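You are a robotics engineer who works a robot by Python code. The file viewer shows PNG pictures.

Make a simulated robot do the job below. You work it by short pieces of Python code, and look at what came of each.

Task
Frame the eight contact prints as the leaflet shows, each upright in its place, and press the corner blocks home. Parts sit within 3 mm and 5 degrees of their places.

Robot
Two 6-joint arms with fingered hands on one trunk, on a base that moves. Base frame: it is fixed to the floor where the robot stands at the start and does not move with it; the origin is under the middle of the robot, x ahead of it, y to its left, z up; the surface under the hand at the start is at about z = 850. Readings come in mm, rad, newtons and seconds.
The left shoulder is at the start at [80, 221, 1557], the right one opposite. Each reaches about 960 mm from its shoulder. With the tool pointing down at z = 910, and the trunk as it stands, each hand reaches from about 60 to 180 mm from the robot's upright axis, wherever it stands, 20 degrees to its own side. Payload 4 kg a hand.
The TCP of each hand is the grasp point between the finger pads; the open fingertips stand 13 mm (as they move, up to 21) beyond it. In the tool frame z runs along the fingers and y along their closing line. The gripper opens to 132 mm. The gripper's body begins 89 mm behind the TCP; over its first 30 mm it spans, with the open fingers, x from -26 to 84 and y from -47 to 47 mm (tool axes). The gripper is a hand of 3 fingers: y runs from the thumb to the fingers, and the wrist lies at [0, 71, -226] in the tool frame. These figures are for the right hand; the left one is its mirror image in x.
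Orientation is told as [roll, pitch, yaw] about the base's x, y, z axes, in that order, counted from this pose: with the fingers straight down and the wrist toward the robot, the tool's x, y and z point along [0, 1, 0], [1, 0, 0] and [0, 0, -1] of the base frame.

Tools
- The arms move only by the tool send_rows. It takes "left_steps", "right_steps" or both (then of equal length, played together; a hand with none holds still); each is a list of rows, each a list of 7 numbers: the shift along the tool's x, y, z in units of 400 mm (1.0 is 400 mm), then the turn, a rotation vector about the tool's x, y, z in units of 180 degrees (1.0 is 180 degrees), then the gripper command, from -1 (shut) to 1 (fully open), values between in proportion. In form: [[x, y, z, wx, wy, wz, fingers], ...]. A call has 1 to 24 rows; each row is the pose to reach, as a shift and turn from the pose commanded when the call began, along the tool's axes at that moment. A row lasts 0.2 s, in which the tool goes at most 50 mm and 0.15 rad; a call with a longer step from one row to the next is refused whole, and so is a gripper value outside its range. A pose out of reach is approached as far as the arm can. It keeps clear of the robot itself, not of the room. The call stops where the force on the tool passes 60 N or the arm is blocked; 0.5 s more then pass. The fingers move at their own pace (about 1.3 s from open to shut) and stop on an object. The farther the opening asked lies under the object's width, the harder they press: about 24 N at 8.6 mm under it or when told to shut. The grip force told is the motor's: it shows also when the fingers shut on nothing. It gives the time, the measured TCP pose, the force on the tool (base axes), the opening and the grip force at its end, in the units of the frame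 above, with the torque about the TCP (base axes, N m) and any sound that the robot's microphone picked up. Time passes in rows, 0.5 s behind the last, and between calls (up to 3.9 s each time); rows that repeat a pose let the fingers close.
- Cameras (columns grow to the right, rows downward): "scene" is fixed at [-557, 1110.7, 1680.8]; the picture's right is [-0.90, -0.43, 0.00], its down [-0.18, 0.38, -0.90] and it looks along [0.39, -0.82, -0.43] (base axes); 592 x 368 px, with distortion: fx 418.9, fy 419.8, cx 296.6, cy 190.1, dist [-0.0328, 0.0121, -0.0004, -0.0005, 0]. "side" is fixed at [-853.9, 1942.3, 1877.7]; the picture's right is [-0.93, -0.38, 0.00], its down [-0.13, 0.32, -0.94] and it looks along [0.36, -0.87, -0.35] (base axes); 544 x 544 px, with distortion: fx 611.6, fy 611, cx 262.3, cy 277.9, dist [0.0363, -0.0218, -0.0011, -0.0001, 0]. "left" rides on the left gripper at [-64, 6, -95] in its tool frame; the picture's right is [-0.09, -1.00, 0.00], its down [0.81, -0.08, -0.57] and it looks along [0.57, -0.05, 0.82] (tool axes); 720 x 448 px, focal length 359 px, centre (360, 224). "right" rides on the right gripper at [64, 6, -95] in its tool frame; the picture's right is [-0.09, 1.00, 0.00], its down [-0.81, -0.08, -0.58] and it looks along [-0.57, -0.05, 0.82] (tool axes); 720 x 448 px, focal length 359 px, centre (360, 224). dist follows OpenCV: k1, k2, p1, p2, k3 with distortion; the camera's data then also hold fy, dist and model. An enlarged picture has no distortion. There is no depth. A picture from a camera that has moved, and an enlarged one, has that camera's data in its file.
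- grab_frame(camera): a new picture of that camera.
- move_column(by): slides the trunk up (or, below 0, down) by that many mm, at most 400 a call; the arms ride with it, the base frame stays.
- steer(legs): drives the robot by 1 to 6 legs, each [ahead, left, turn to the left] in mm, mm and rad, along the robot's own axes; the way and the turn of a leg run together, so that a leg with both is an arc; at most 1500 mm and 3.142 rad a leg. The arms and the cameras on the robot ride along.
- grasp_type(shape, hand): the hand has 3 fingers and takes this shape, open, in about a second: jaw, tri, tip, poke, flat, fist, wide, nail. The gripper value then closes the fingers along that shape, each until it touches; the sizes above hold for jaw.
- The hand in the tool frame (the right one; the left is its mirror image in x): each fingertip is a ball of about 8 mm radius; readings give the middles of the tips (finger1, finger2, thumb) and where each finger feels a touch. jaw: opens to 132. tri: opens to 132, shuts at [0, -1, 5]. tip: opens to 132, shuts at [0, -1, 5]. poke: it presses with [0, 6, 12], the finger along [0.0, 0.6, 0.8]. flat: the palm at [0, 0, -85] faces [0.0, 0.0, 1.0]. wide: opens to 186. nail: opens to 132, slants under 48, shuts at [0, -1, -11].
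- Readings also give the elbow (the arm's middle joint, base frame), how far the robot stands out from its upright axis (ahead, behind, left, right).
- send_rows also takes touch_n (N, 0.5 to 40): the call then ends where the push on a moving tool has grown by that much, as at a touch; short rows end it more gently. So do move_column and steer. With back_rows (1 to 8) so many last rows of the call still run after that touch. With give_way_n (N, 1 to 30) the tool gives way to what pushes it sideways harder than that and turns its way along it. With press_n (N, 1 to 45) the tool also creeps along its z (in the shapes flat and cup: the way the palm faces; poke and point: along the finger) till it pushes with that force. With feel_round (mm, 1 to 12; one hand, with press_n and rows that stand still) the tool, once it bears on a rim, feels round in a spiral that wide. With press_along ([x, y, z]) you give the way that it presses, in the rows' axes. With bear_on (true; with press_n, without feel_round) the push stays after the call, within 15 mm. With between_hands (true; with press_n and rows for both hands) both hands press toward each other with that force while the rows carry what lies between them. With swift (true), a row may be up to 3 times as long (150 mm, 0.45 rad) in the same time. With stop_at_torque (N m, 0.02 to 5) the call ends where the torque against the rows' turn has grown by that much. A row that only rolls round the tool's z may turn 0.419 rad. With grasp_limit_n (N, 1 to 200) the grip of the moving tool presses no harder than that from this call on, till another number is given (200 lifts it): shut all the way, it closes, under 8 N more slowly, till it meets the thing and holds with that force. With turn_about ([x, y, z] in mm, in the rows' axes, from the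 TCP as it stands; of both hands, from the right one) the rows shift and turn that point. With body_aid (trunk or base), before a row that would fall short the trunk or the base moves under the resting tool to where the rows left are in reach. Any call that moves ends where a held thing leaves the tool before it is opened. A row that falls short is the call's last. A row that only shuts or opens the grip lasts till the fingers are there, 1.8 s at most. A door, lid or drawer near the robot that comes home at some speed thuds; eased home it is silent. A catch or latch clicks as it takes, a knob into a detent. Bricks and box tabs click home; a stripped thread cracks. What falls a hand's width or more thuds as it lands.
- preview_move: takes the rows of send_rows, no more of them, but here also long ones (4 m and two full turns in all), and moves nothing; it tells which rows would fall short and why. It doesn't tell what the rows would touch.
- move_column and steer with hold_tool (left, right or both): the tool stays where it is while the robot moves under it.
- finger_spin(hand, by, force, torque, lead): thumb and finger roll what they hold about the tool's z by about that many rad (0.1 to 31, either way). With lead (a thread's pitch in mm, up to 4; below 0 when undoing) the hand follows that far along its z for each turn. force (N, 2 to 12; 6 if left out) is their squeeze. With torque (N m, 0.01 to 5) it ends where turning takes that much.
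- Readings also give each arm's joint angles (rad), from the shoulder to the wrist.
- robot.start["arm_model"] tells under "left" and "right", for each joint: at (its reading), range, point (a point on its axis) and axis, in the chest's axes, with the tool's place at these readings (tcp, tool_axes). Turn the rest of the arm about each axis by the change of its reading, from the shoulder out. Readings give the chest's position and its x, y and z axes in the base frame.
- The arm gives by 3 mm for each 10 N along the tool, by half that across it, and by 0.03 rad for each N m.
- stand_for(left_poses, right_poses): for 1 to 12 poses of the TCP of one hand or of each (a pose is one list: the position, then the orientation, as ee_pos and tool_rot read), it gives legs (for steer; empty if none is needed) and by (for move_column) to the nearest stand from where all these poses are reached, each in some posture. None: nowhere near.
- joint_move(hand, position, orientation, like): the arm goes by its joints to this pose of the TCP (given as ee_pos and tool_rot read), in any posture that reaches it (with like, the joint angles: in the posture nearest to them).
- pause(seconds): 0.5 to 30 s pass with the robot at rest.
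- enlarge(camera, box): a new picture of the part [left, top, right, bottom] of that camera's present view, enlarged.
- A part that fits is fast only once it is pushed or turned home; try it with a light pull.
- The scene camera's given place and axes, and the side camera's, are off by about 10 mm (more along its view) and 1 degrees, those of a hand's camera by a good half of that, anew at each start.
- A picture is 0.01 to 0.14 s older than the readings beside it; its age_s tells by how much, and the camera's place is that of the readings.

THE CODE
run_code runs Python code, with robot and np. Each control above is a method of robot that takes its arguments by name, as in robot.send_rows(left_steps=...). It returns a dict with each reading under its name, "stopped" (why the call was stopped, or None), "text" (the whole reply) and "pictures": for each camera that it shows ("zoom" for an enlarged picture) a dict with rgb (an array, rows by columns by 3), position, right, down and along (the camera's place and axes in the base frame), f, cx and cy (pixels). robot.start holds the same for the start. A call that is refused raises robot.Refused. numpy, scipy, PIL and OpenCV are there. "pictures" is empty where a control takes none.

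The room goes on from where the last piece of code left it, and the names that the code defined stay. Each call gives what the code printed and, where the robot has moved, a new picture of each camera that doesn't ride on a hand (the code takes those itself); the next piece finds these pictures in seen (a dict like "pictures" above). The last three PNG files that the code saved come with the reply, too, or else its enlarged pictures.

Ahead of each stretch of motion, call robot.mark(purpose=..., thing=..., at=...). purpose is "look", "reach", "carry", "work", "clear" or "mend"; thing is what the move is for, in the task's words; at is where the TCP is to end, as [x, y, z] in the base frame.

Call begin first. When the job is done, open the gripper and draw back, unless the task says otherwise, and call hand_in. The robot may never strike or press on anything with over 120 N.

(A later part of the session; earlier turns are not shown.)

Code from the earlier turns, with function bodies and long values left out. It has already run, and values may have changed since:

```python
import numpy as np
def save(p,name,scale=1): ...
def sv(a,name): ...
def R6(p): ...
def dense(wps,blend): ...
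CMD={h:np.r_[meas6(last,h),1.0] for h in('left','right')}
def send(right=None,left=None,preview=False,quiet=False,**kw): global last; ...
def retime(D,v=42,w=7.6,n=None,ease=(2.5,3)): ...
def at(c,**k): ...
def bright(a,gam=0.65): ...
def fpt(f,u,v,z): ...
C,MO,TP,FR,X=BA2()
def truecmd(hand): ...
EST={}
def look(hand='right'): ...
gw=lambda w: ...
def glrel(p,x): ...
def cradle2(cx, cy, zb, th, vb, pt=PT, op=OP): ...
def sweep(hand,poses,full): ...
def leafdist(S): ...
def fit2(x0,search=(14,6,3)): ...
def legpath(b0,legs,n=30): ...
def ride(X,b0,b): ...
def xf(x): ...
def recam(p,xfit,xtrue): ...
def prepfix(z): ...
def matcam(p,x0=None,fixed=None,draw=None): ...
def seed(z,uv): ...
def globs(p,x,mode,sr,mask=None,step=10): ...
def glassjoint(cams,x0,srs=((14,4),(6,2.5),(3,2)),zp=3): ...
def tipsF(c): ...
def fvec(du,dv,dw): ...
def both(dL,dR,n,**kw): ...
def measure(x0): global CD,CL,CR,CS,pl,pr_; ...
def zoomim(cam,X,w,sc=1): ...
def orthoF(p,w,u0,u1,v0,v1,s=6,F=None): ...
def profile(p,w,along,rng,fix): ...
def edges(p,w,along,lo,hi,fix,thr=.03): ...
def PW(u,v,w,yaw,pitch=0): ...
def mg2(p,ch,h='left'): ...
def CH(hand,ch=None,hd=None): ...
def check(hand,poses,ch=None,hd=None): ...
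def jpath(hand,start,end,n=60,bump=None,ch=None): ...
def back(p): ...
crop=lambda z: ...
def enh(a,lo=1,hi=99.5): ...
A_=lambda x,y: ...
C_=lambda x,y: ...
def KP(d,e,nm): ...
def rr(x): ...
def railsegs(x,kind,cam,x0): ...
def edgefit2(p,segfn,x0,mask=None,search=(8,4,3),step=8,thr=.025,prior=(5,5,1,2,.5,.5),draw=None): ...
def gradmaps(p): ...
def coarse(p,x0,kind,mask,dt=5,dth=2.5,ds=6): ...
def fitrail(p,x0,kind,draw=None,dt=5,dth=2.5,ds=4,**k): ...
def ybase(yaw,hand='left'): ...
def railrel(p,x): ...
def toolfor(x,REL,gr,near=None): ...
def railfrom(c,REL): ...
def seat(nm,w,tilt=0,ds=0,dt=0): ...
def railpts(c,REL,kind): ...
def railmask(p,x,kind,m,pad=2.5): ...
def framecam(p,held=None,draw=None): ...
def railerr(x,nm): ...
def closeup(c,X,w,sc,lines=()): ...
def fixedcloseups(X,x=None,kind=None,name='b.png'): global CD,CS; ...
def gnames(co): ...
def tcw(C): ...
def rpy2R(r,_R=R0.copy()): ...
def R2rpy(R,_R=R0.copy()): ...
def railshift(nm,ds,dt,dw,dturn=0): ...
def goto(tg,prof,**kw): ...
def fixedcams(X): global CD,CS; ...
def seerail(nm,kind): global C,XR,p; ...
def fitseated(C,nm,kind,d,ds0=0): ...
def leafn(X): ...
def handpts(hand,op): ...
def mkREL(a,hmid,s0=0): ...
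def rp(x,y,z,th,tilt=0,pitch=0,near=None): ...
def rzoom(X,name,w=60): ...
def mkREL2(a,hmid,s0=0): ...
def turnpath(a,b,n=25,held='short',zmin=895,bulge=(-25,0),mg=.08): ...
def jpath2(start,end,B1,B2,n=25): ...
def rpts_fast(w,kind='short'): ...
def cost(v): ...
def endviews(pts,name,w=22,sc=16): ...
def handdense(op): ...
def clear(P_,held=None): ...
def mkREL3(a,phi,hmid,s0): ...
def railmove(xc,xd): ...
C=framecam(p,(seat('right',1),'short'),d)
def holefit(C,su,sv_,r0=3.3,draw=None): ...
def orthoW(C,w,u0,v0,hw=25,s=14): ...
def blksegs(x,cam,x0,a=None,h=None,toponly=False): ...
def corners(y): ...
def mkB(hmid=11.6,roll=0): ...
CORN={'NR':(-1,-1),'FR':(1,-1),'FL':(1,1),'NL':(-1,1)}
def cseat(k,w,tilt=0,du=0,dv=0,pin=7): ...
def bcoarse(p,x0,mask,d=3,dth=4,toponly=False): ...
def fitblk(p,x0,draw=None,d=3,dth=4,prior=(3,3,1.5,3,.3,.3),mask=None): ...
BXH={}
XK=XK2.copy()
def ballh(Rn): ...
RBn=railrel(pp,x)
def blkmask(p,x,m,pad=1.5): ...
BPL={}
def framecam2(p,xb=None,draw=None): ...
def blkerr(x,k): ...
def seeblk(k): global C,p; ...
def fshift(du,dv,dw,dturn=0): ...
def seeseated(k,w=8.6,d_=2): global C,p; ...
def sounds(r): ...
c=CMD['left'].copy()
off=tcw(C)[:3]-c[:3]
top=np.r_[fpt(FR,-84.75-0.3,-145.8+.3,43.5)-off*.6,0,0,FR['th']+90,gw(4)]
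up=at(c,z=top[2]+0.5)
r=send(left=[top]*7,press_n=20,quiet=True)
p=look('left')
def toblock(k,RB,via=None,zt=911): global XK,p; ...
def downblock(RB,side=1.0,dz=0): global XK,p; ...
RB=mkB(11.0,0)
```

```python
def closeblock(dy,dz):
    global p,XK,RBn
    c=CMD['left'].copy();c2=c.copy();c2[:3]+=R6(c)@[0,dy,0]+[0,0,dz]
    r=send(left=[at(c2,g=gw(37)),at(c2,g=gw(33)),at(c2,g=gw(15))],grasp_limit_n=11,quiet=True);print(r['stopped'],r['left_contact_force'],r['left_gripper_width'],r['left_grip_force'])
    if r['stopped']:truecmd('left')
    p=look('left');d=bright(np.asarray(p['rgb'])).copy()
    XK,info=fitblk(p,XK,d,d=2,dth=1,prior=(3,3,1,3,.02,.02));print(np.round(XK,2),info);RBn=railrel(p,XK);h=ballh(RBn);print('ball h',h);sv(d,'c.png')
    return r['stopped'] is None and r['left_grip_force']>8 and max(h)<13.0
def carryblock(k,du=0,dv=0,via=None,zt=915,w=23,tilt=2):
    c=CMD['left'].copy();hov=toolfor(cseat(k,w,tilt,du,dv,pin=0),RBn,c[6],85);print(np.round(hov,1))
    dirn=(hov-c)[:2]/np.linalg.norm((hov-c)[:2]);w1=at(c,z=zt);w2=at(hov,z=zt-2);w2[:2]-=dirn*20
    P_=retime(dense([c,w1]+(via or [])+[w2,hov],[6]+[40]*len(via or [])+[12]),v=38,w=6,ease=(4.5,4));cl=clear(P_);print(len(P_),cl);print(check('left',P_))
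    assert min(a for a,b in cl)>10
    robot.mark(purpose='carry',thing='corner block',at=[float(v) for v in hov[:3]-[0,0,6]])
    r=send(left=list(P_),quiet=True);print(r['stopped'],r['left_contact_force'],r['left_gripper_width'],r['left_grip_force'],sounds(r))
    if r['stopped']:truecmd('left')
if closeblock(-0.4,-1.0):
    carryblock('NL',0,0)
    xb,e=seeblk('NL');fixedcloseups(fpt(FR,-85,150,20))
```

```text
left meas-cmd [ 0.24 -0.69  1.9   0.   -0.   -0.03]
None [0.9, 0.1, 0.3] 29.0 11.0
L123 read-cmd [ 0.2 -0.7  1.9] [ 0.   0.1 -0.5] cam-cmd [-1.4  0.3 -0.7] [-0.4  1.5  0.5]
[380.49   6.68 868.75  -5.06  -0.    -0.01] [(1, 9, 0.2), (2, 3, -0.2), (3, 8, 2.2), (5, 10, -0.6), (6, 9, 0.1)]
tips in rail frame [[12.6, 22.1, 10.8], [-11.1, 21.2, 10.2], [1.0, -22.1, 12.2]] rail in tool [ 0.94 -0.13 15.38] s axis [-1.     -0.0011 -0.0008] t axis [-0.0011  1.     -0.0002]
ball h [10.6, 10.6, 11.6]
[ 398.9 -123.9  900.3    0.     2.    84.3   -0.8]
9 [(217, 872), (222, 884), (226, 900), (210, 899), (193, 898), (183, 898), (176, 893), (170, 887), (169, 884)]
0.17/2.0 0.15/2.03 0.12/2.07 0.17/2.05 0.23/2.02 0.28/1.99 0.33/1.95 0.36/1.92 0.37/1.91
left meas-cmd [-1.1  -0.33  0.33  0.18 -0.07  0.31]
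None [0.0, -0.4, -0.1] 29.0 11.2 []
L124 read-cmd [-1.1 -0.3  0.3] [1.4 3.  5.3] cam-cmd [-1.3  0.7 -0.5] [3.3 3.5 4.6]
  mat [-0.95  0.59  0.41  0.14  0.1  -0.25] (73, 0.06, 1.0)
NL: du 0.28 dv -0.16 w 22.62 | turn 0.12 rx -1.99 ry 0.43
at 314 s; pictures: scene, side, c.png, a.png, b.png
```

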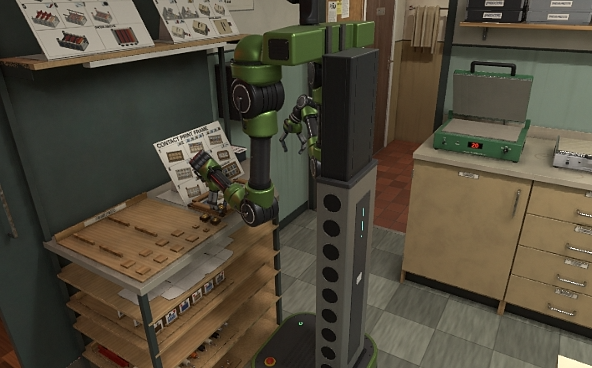

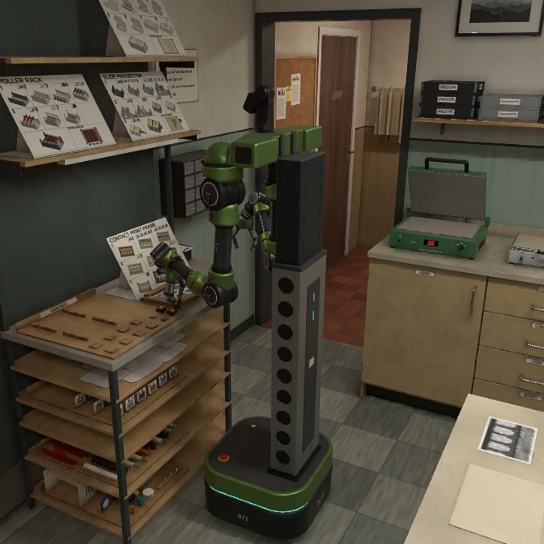

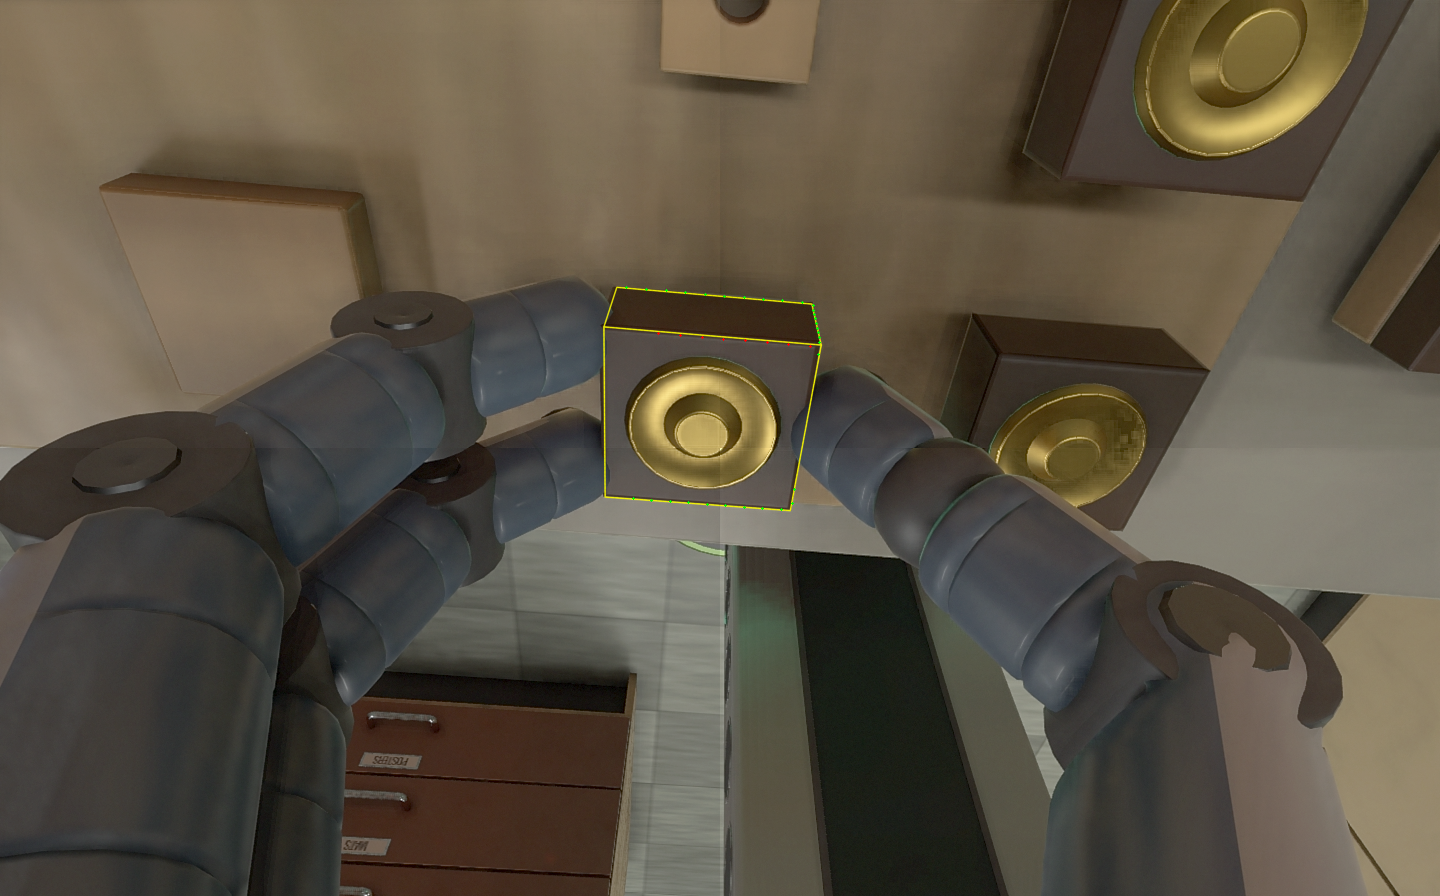

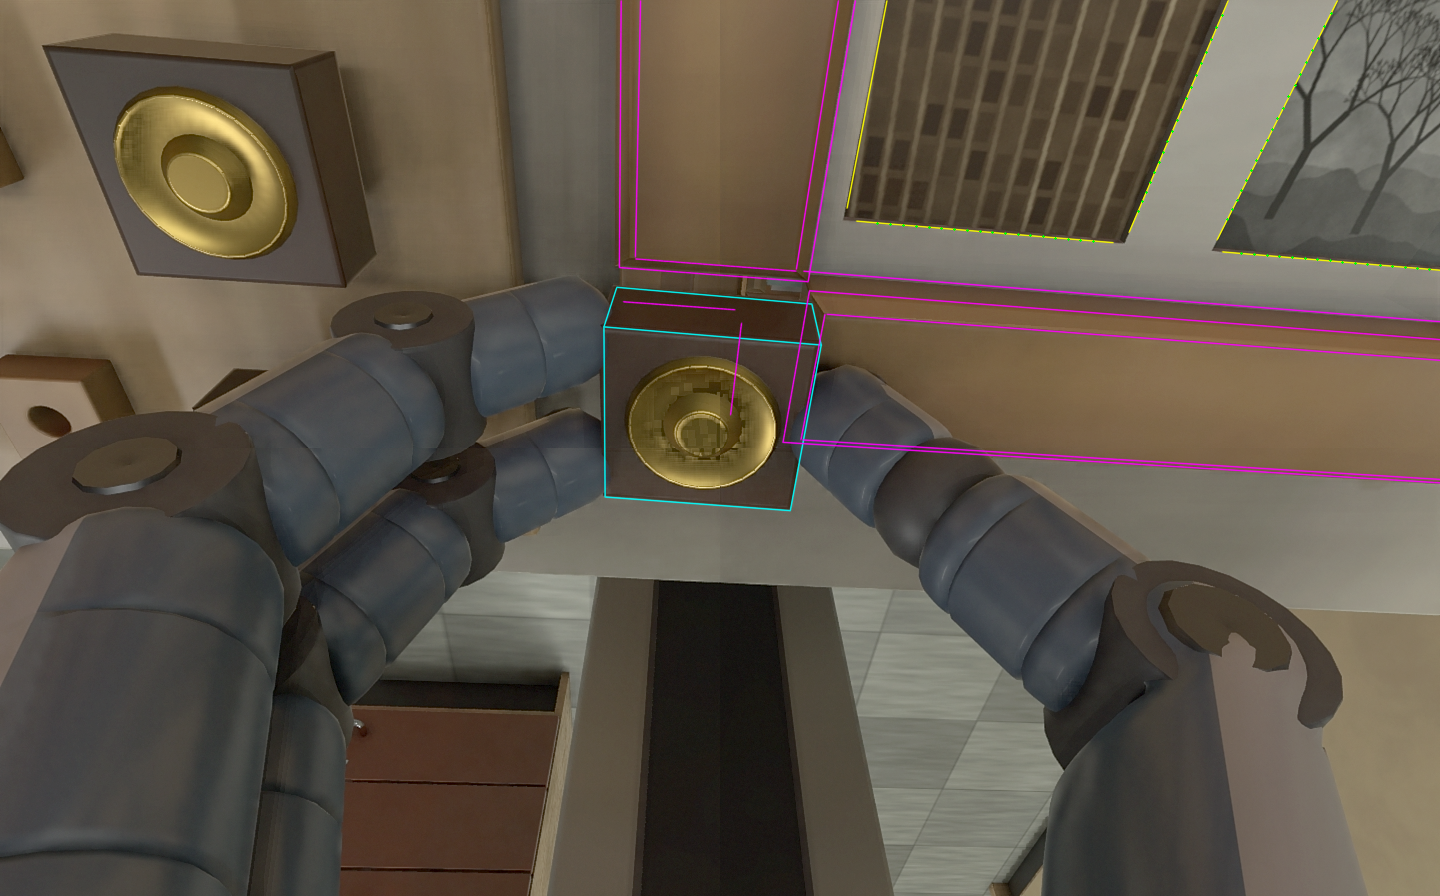

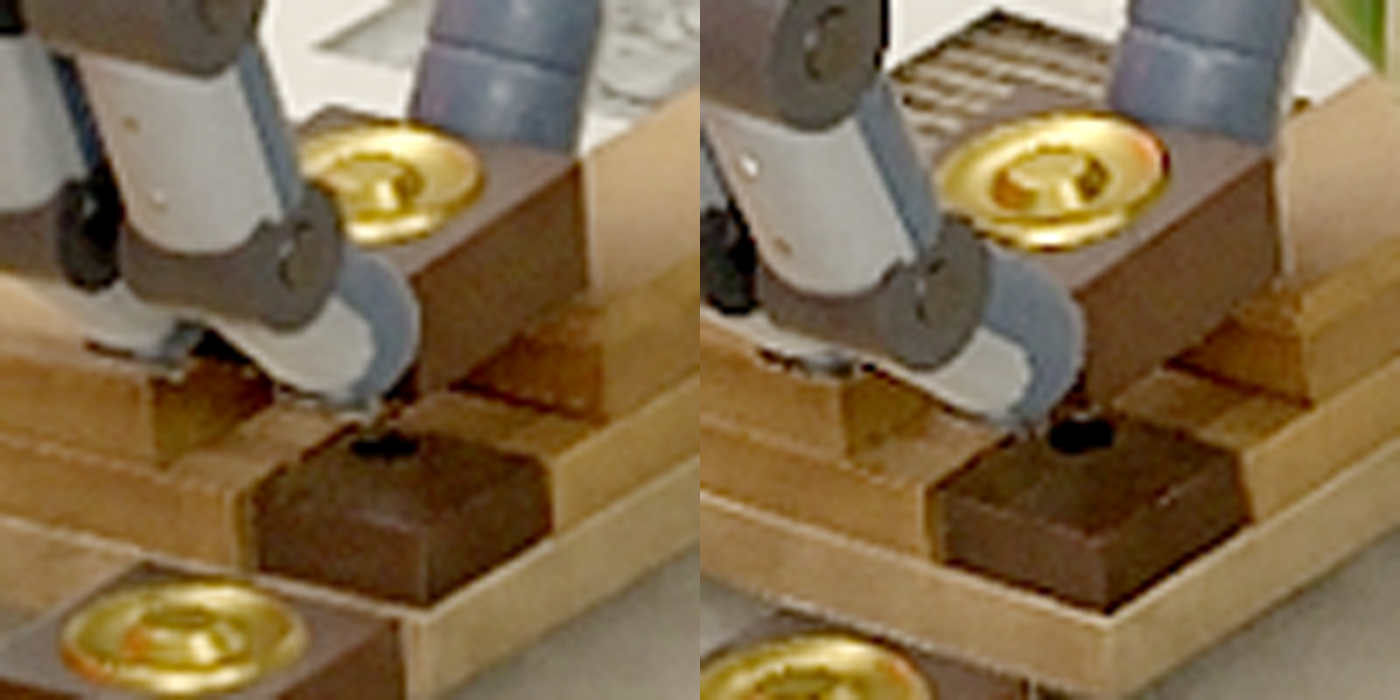

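```python
def lowerblock(k,du,dv,dw,dturn=0):
    t1=fshift(du,dv,-1,dturn);t2=fshift(du,dv,dw,dturn)
    r=send(left=[t1]+[t1+(t2-t1)*s_ for s_ in(.3,.6,.83,1)],touch_n=2.5,quiet=True);print(r['stopped'],r['left_contact_force'],r['left_gripper_width'])
    if r['stopped']:truecmd('left')
    return seeblk(k)
xb,e=lowerblock('NL',-0.7,1.1,-5.3);fixedcloseups(fpt(FR,-85,150,20))
```

```text
left meas-cmd [-1.61  0.6   0.23  0.18 -0.07  0.31]
None [-0.7, 0.2, -0.9] 29.0
L125 read-cmd [-1.6  0.6  0.2] [1.4 3.  5.3] cam-cmd [-2.6  1.1 -0.1] [3.1 2.5 6.6]
  mat [-0.92  0.59 -0.76  0.21  0.11 -0.24] (71, 0.09, 1.0)
NL: du -1.14 dv 1.55 w 18.60 | turn 0.09 rx -2.01 ry 0.39
at 315 s; pictures: scene, side, a.png, b.png
```

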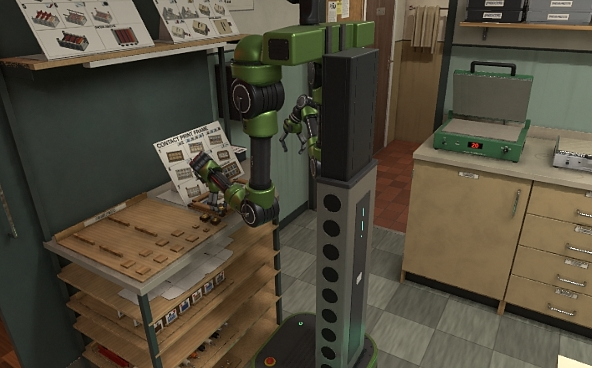

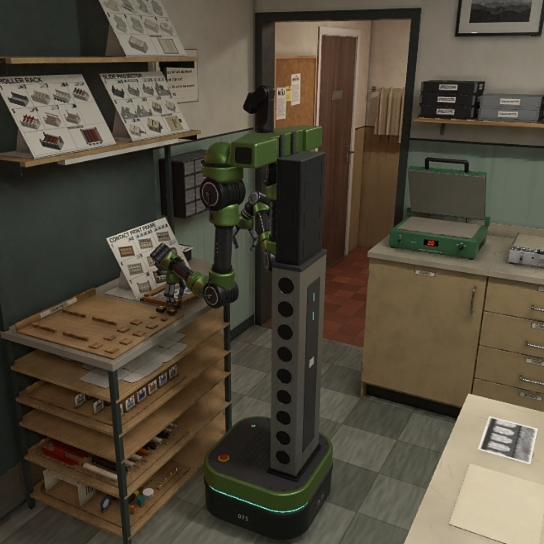

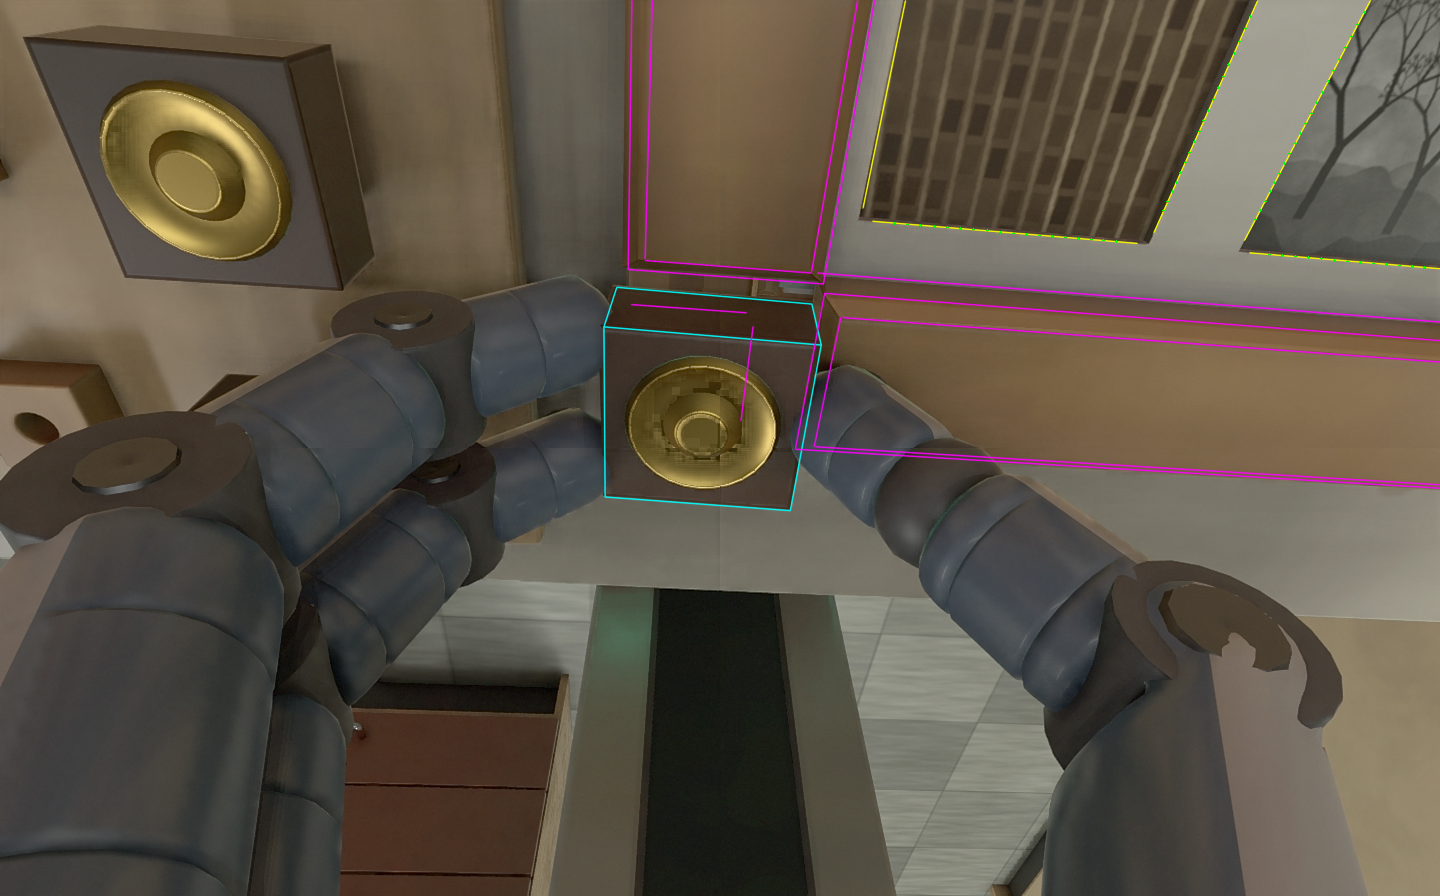

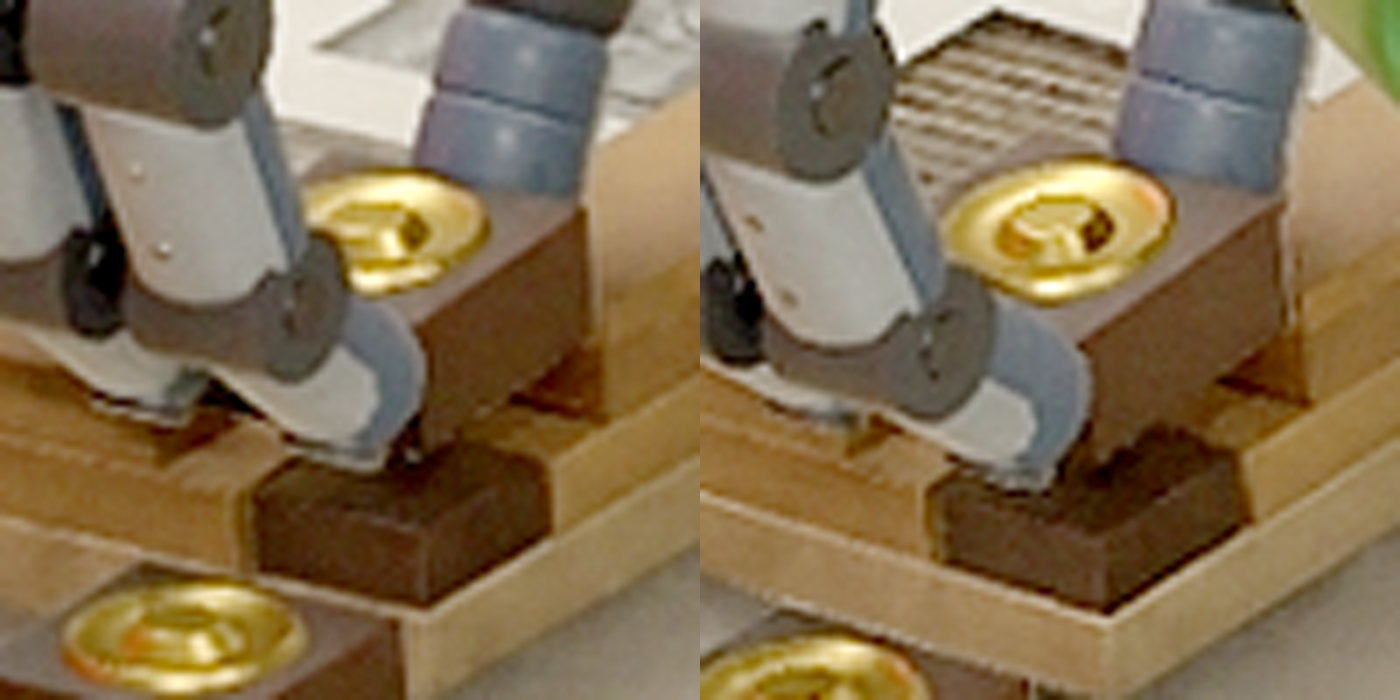

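```python
def release(k):
    c=CMD['left'].copy()
    r=send(left=[at(c,g=gw(38))],quiet=True);print(r['stopped'],r['left_contact_force'],r['left_gripper_width'],sounds(r))
    if r['stopped']:truecmd('left')
    return seeseated(k)
t1=fshift(0.8,-1.0,-0.7)
r=send(left=[t1],quiet=True);print(r['stopped'],r['left_contact_force'])
xb,e=seeblk('NL')
if abs(e[0]+.2)<1.0 and -0.4<e[1]<1.2:
    xb,e=release('NL')
fixedcloseups(fpt(FR,-85,150,20))
```

```text
left meas-cmd [-0.31 -0.42  0.23  0.12 -0.07  0.31]
None [-0.3, 0.3, 0.9]
L126 read-cmd [-0.3 -0.4  0.2] [1.3 2.  5.3] cam-cmd [-2.6  0.7  0.9] [1.4 4.2 6.5]
  mat [-0.21  0.75 -0.12  0.2   0.09 -0.2 ] (75, 0.06, 1.0)
NL: du -0.41 dv -0.29 w 17.72 | turn 0.10 rx -2.03 ry 0.37
left meas-cmd [-0.21 -0.52 -0.07  0.24 -0.01  0.31]
None [-0.3, 0.4, 0.2] 37.4 []
L127 read-cmd [-0.2 -0.5 -0.1] [0.5 4.1 5.3] cam-cmd [-2.5  0.6  0.7] [1.1 4.5 6.4]
  mat [-0.26  0.76  0.04  0.2   0.07 -0.15] (74, 0.06, 1.0)
   [(0, 5, 0.2), (1, 10, -0.2), (2, 10, 0.3), (3, 10, -0.4)]
NL: du 0.17 dv 0.29 w 9.95 | turn 0.47 rx -0.13 ry 0.61
at 317 s; pictures: scene, side, a.png, b.png
```

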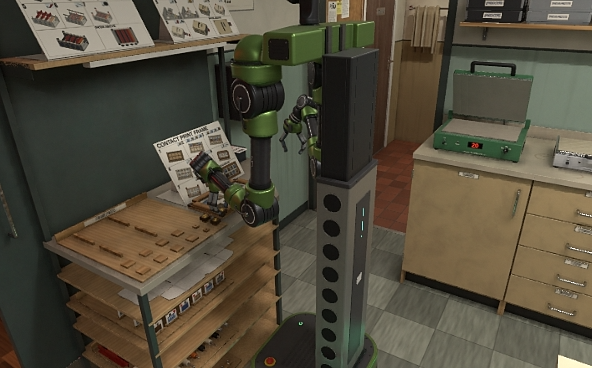

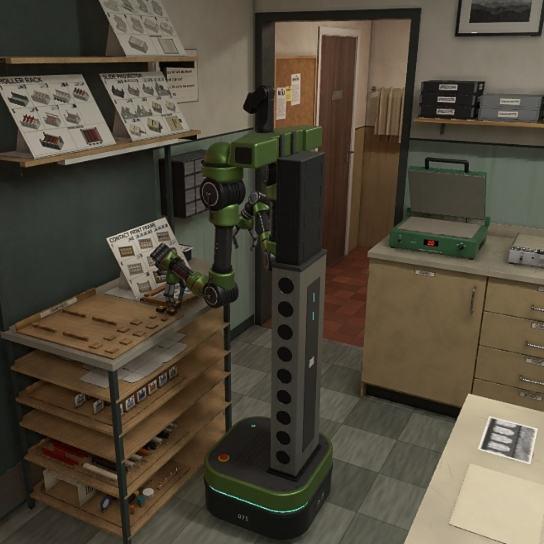

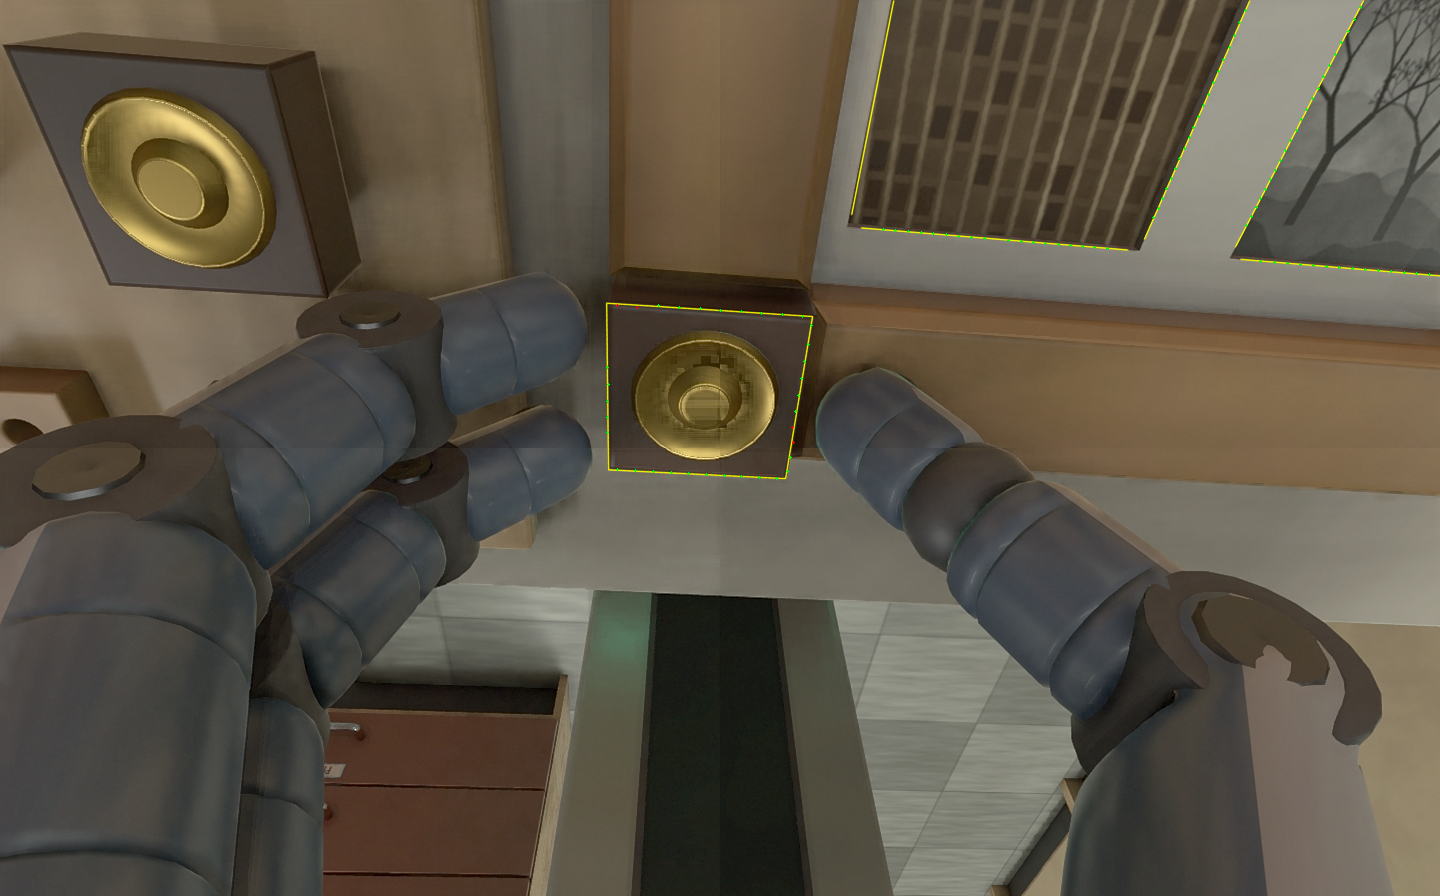

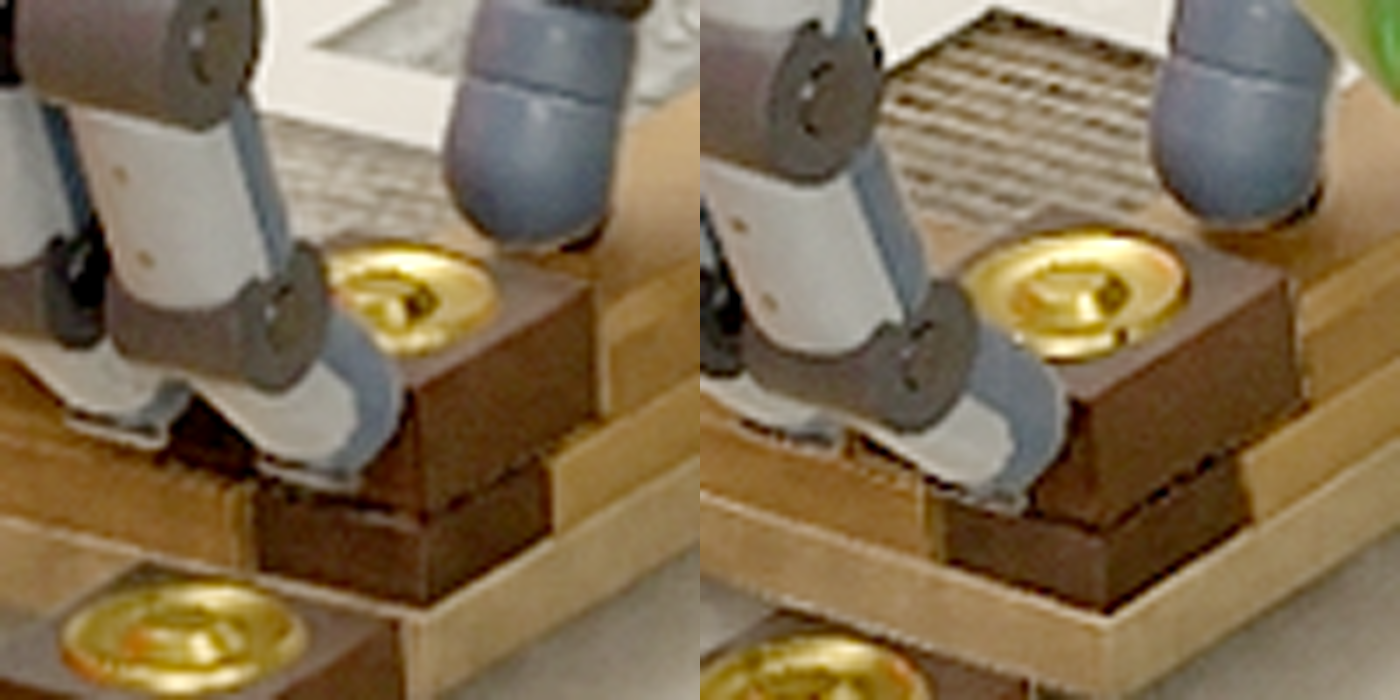

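```python
def pressblock(k,lean=0,f=20):
    c=CMD['left'].copy();su,sv_=CORN[k];off=tcw(C)[:3]-c[:3]
    X=fpt(FR,84.75*su,145.8*sv_,42.5);dirn=X[:2]-[72,81];dirn/=np.linalg.norm(dirn)
    top=np.r_[X-off*.5,lean,0,FR['th']+90,gw(3)];top[:2]-=dirn*1.8;up=at(c,z=top[2]+1)
    robot.mark(purpose='work',thing='corner block',at=[float(v) for v in top[:3]-[0,0,4]])
    r=send(left=[up,at((up+top)/2,g=gw(36)),at(top,g=gw(20)),top],quiet=True);print(r['stopped'],r['left_contact_force'],r['left_gripper_width'],sounds(r))
    if r['stopped']:truecmd('left');return False
    r=send(left=[top]*7,press_n=f,quiet=True);print(r['stopped'],r['left_contact_force'],r['left_wrist_torque'],r['left_gripper_width'],r['left_ee_pos'],sounds(r))
    truecmd('left');save(look('left'),'c.png')
    return 'snap' in ' '.join(sounds(r))
ok=pressblock('NL')
if ok:
    BPL['NL']=cseat('NL',8.6,0,pin=0)
    RB=mkB(10.7,0);toblock('FR',RB)
fixedcloseups(fpt(FR,-85,150,20))
```

```text
left meas-cmd [ 1.46 -0.54  1.75  0.11  0.17 -0.03]
None [0.6, 0.3, -0.2] 0.0 []
left meas-cmd [ 0.06 -1.74 -4.85  0.    0.23 -0.14]
None [-2.7, 2.5, 19.0] [0.05, 0.13, 0.0] 0.0 [396.6, -125.0, 899.4] ['heard: snap']
truecmd [ 396.77 -123.86  891.38    0.03    0.01   84.25] was [ 396.54 -123.26  904.25    0.      0.     84.25] rms 0.27
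L128 read-cmd [-0.2 -1.1  8. ] [-3.9 -0.1 -2.5] cam-cmd [-1.   0.9  8.2] [-5.   4.5 -2.6]
6 [(169, 882), (174, 896), (165, 896), (159, 892), (156, 888), (155, 886)]
0.37/1.91 0.33/1.94 0.29/1.93 0.27/1.91 0.26/1.89 0.25/1.88
left meas-cmd [-0.1  -1.46 -0.5   0.06  0.06  0.05]
None [0.0, -0.4, -0.4] 38.3 []
L129 read-cmd [-0.1 -1.5 -0.5] [-0.9  1.1  0.9] cam-cmd [ 0.4 -0.3 -1.8] [-2.   1.9  3.9]
[431.24 -54.16 869.5   -4.9    0.    -0.  ] [(0, 10, 0.1), (1, 3, 2.4), (2, 10, 0.2), (3, 10, 0.9), (4, 9, -0.3), (5, 10, -0.2), (6, 9, 0.4)]
tips in rail frame [[13.1, 26.4, 25.3], [-11.2, 26.2, 25.9], [1.5, -28.8, 27.5]] rail in tool [ 1.33  0.59 30.98] s axis [-1.     -0.0091 -0.0013] t axis [-0.0091  1.     -0.0014]
at 322 s; pictures: scene, side, c.png, a.png, b.png
```

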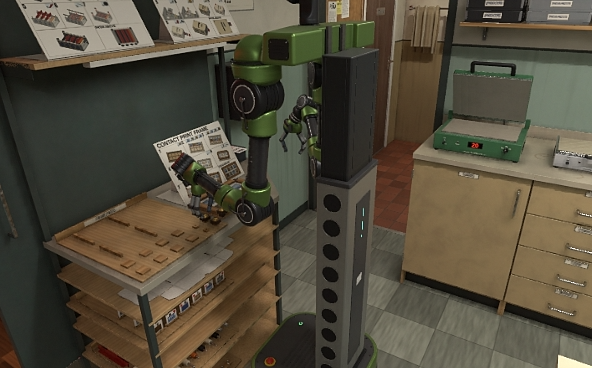

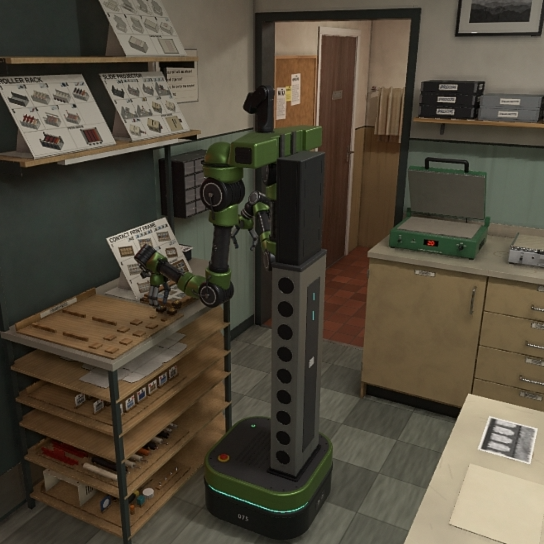

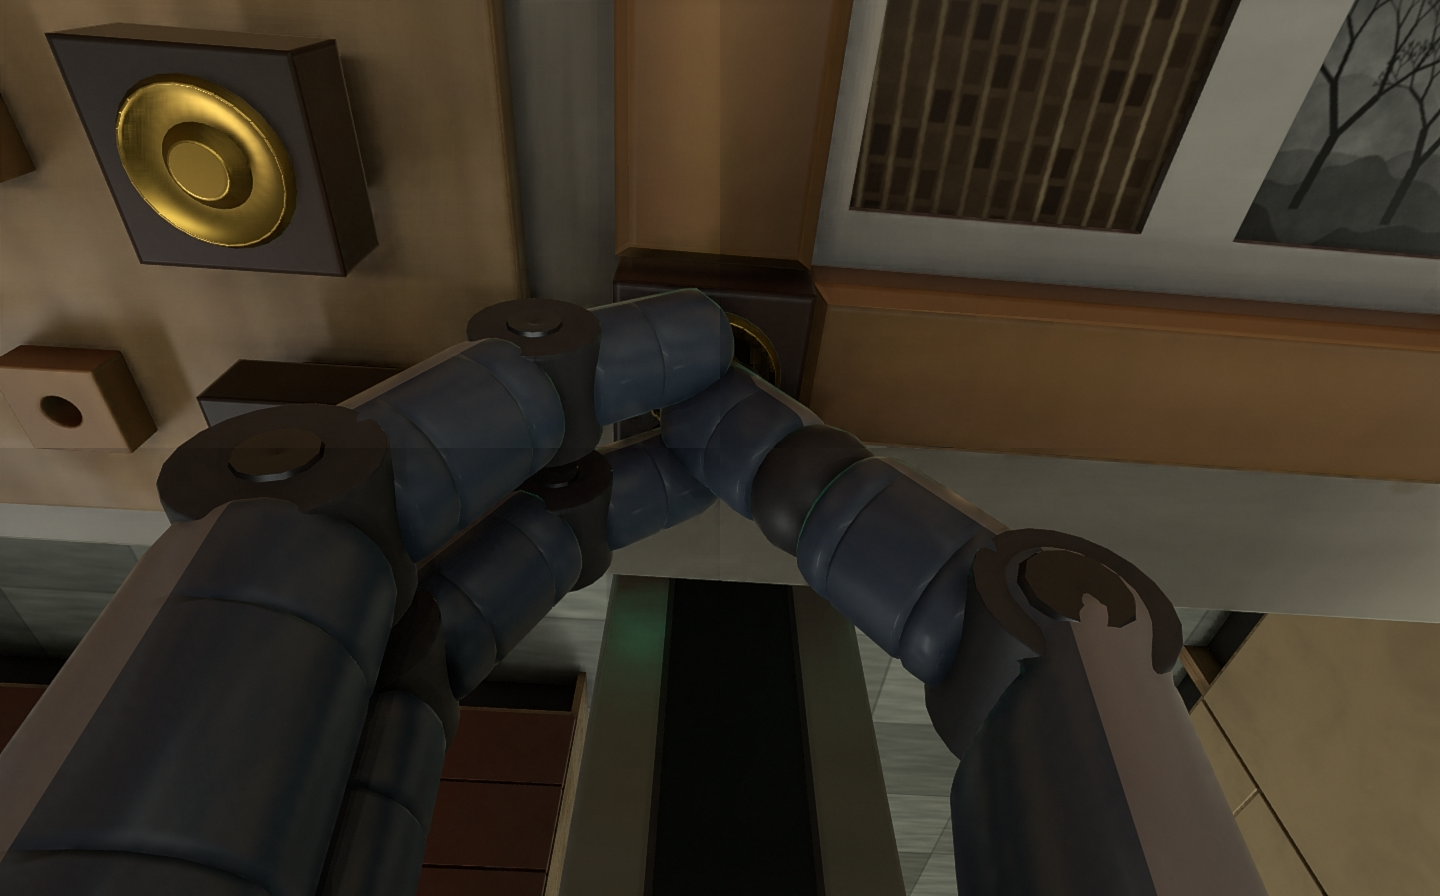

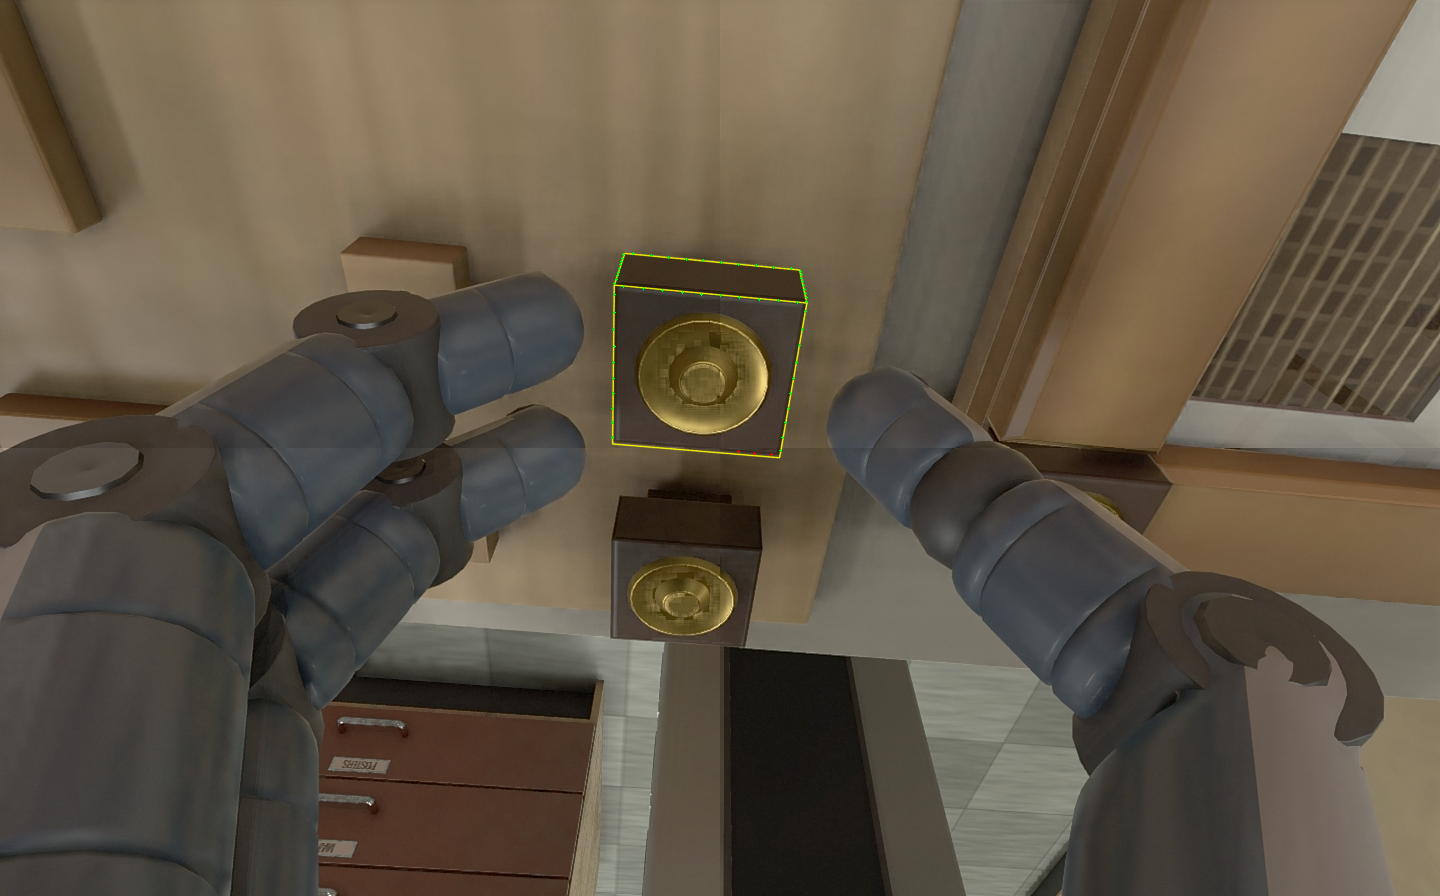

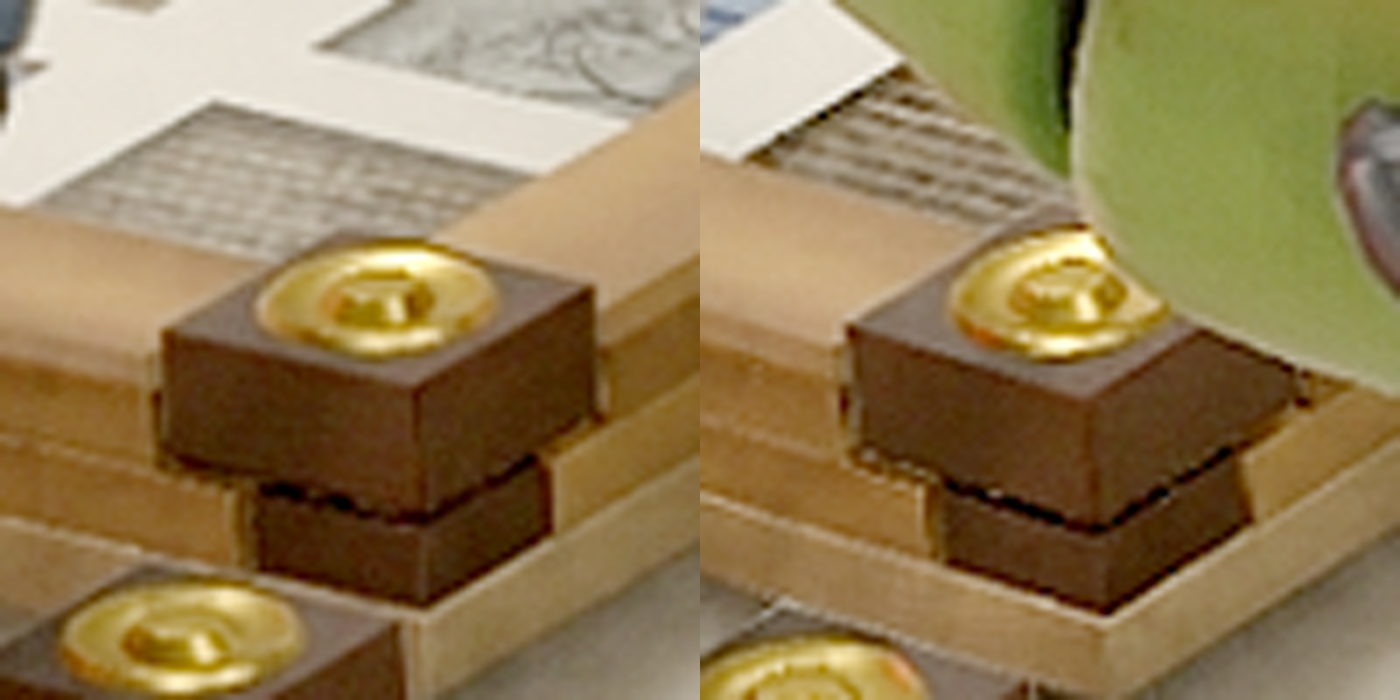

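```python
Rn=downblock(RB,0,0)
hb=ballh(Rn);dz=float(np.clip(11.5-hb[2],-1.8,1.5));print('dy',Rn[1][1]+.1,'dz',dz,'dx',Rn[1][0])
if abs(Rn[1][0])<2 and abs(Rn[1][1])<2.2 and closeblock(float(Rn[1][1]+.1)*.7,dz):
    carryblock('FL',0,0.3,zt=912)
    xb,e=seeblk('FL');fixedcloseups(fpt(FR,85,150,20))
```

```text
left meas-cmd [-0.07  0.12 -0.4   0.12  0.   -0.01]
None [-0.8, 0.0, 0.7] 38.7
L130 read-cmd [-0.1  0.1 -0.4] [ 0.2  2.1 -0.2] cam-cmd [-0.7  1.   0. ] [-0.1  4.9  1.8]
[431.3  -53.67 870.22  -4.87   0.    -0.01] [(0, 6, -0.3), (1, 10, 1.1), (2, 8, -0.1), (3, 10, 1.9), (4, 8, -0.5), (5, 10, 0.4), (6, 9, 0.7)]
tips in rail frame [[11.4, 27.4, 8.5], [-12.8, 27.5, 9.0], [-0.6, -27.7, 10.6]] rail in tool [-0.57 -0.61 14.1 ] s axis [-1.     -0.0001 -0.0032] t axis [-0.0001  1.     -0.0002]
ball h [9.3, 9.3, 10.3]
dy -0.5066038550421617 dz 1.1999999999999993 dx -0.574784375960869
left meas-cmd [-0.34 -0.23  0.1   0.    0.   -0.01]
None [-0.2, 0.0, 0.2] 27.9 11.5
L131 read-cmd [-0.3 -0.2  0.1] [-0.   0.1 -0.2] cam-cmd [-1.5  0.5 -1.7] [1.2 2.9 2.8]
[430.88 -53.5  870.12  -5.47  -0.    -0.01] [(1, 9, -0.2), (2, 2, 0.7), (3, 8, 0.0), (5, 10, 0.2), (6, 9, 0.2)]
tips in rail frame [[10.8, 21.4, 10.4], [-13.2, 21.5, 9.8], [-0.5, -20.9, 11.8]] rail in tool [-0.56  0.29 14.85] s axis [-0.9999 -0.011  -0.0015] t axis [-0.011   0.9999  0.0004]
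ball h [10.0, 10.1, 11.0]
[ 566.  -140.9  899.8    0.1    2.    84.9   -0.8]
10 [(151, 874), (156, 885), (154, 897), (132, 896), (104, 896), (77, 895), (54, 894), (37, 891), (26, 886), (23, 884)]
0.27/1.86 0.25/1.89 0.23/1.89 0.25/1.82 0.29/1.72 0.32/1.61 0.36/1.5 0.39/1.42 0.42/1.36 0.43/1.34
left meas-cmd [-1.05  0.16 -1.25  0.29 -0.14  0.2 ]
None [-0.6, 0.9, 0.4] 27.9 11.5 []
L132 read-cmd [-1.   0.2 -1.3] [2.9 4.9 3.4] cam-cmd [-1.8  1.9 -1.4] [3.1 6.8 5.7]
  mat [-0.55  0.6   0.06  0.11  0.11 -0.25] (58, 0.08, 1.0)
FL: du -0.49 dv 0.44 w 21.09 | turn 0.12 rx -1.98 ry 0.57
at 328 s; pictures: scene, side, c.png, a.png, b.png
```

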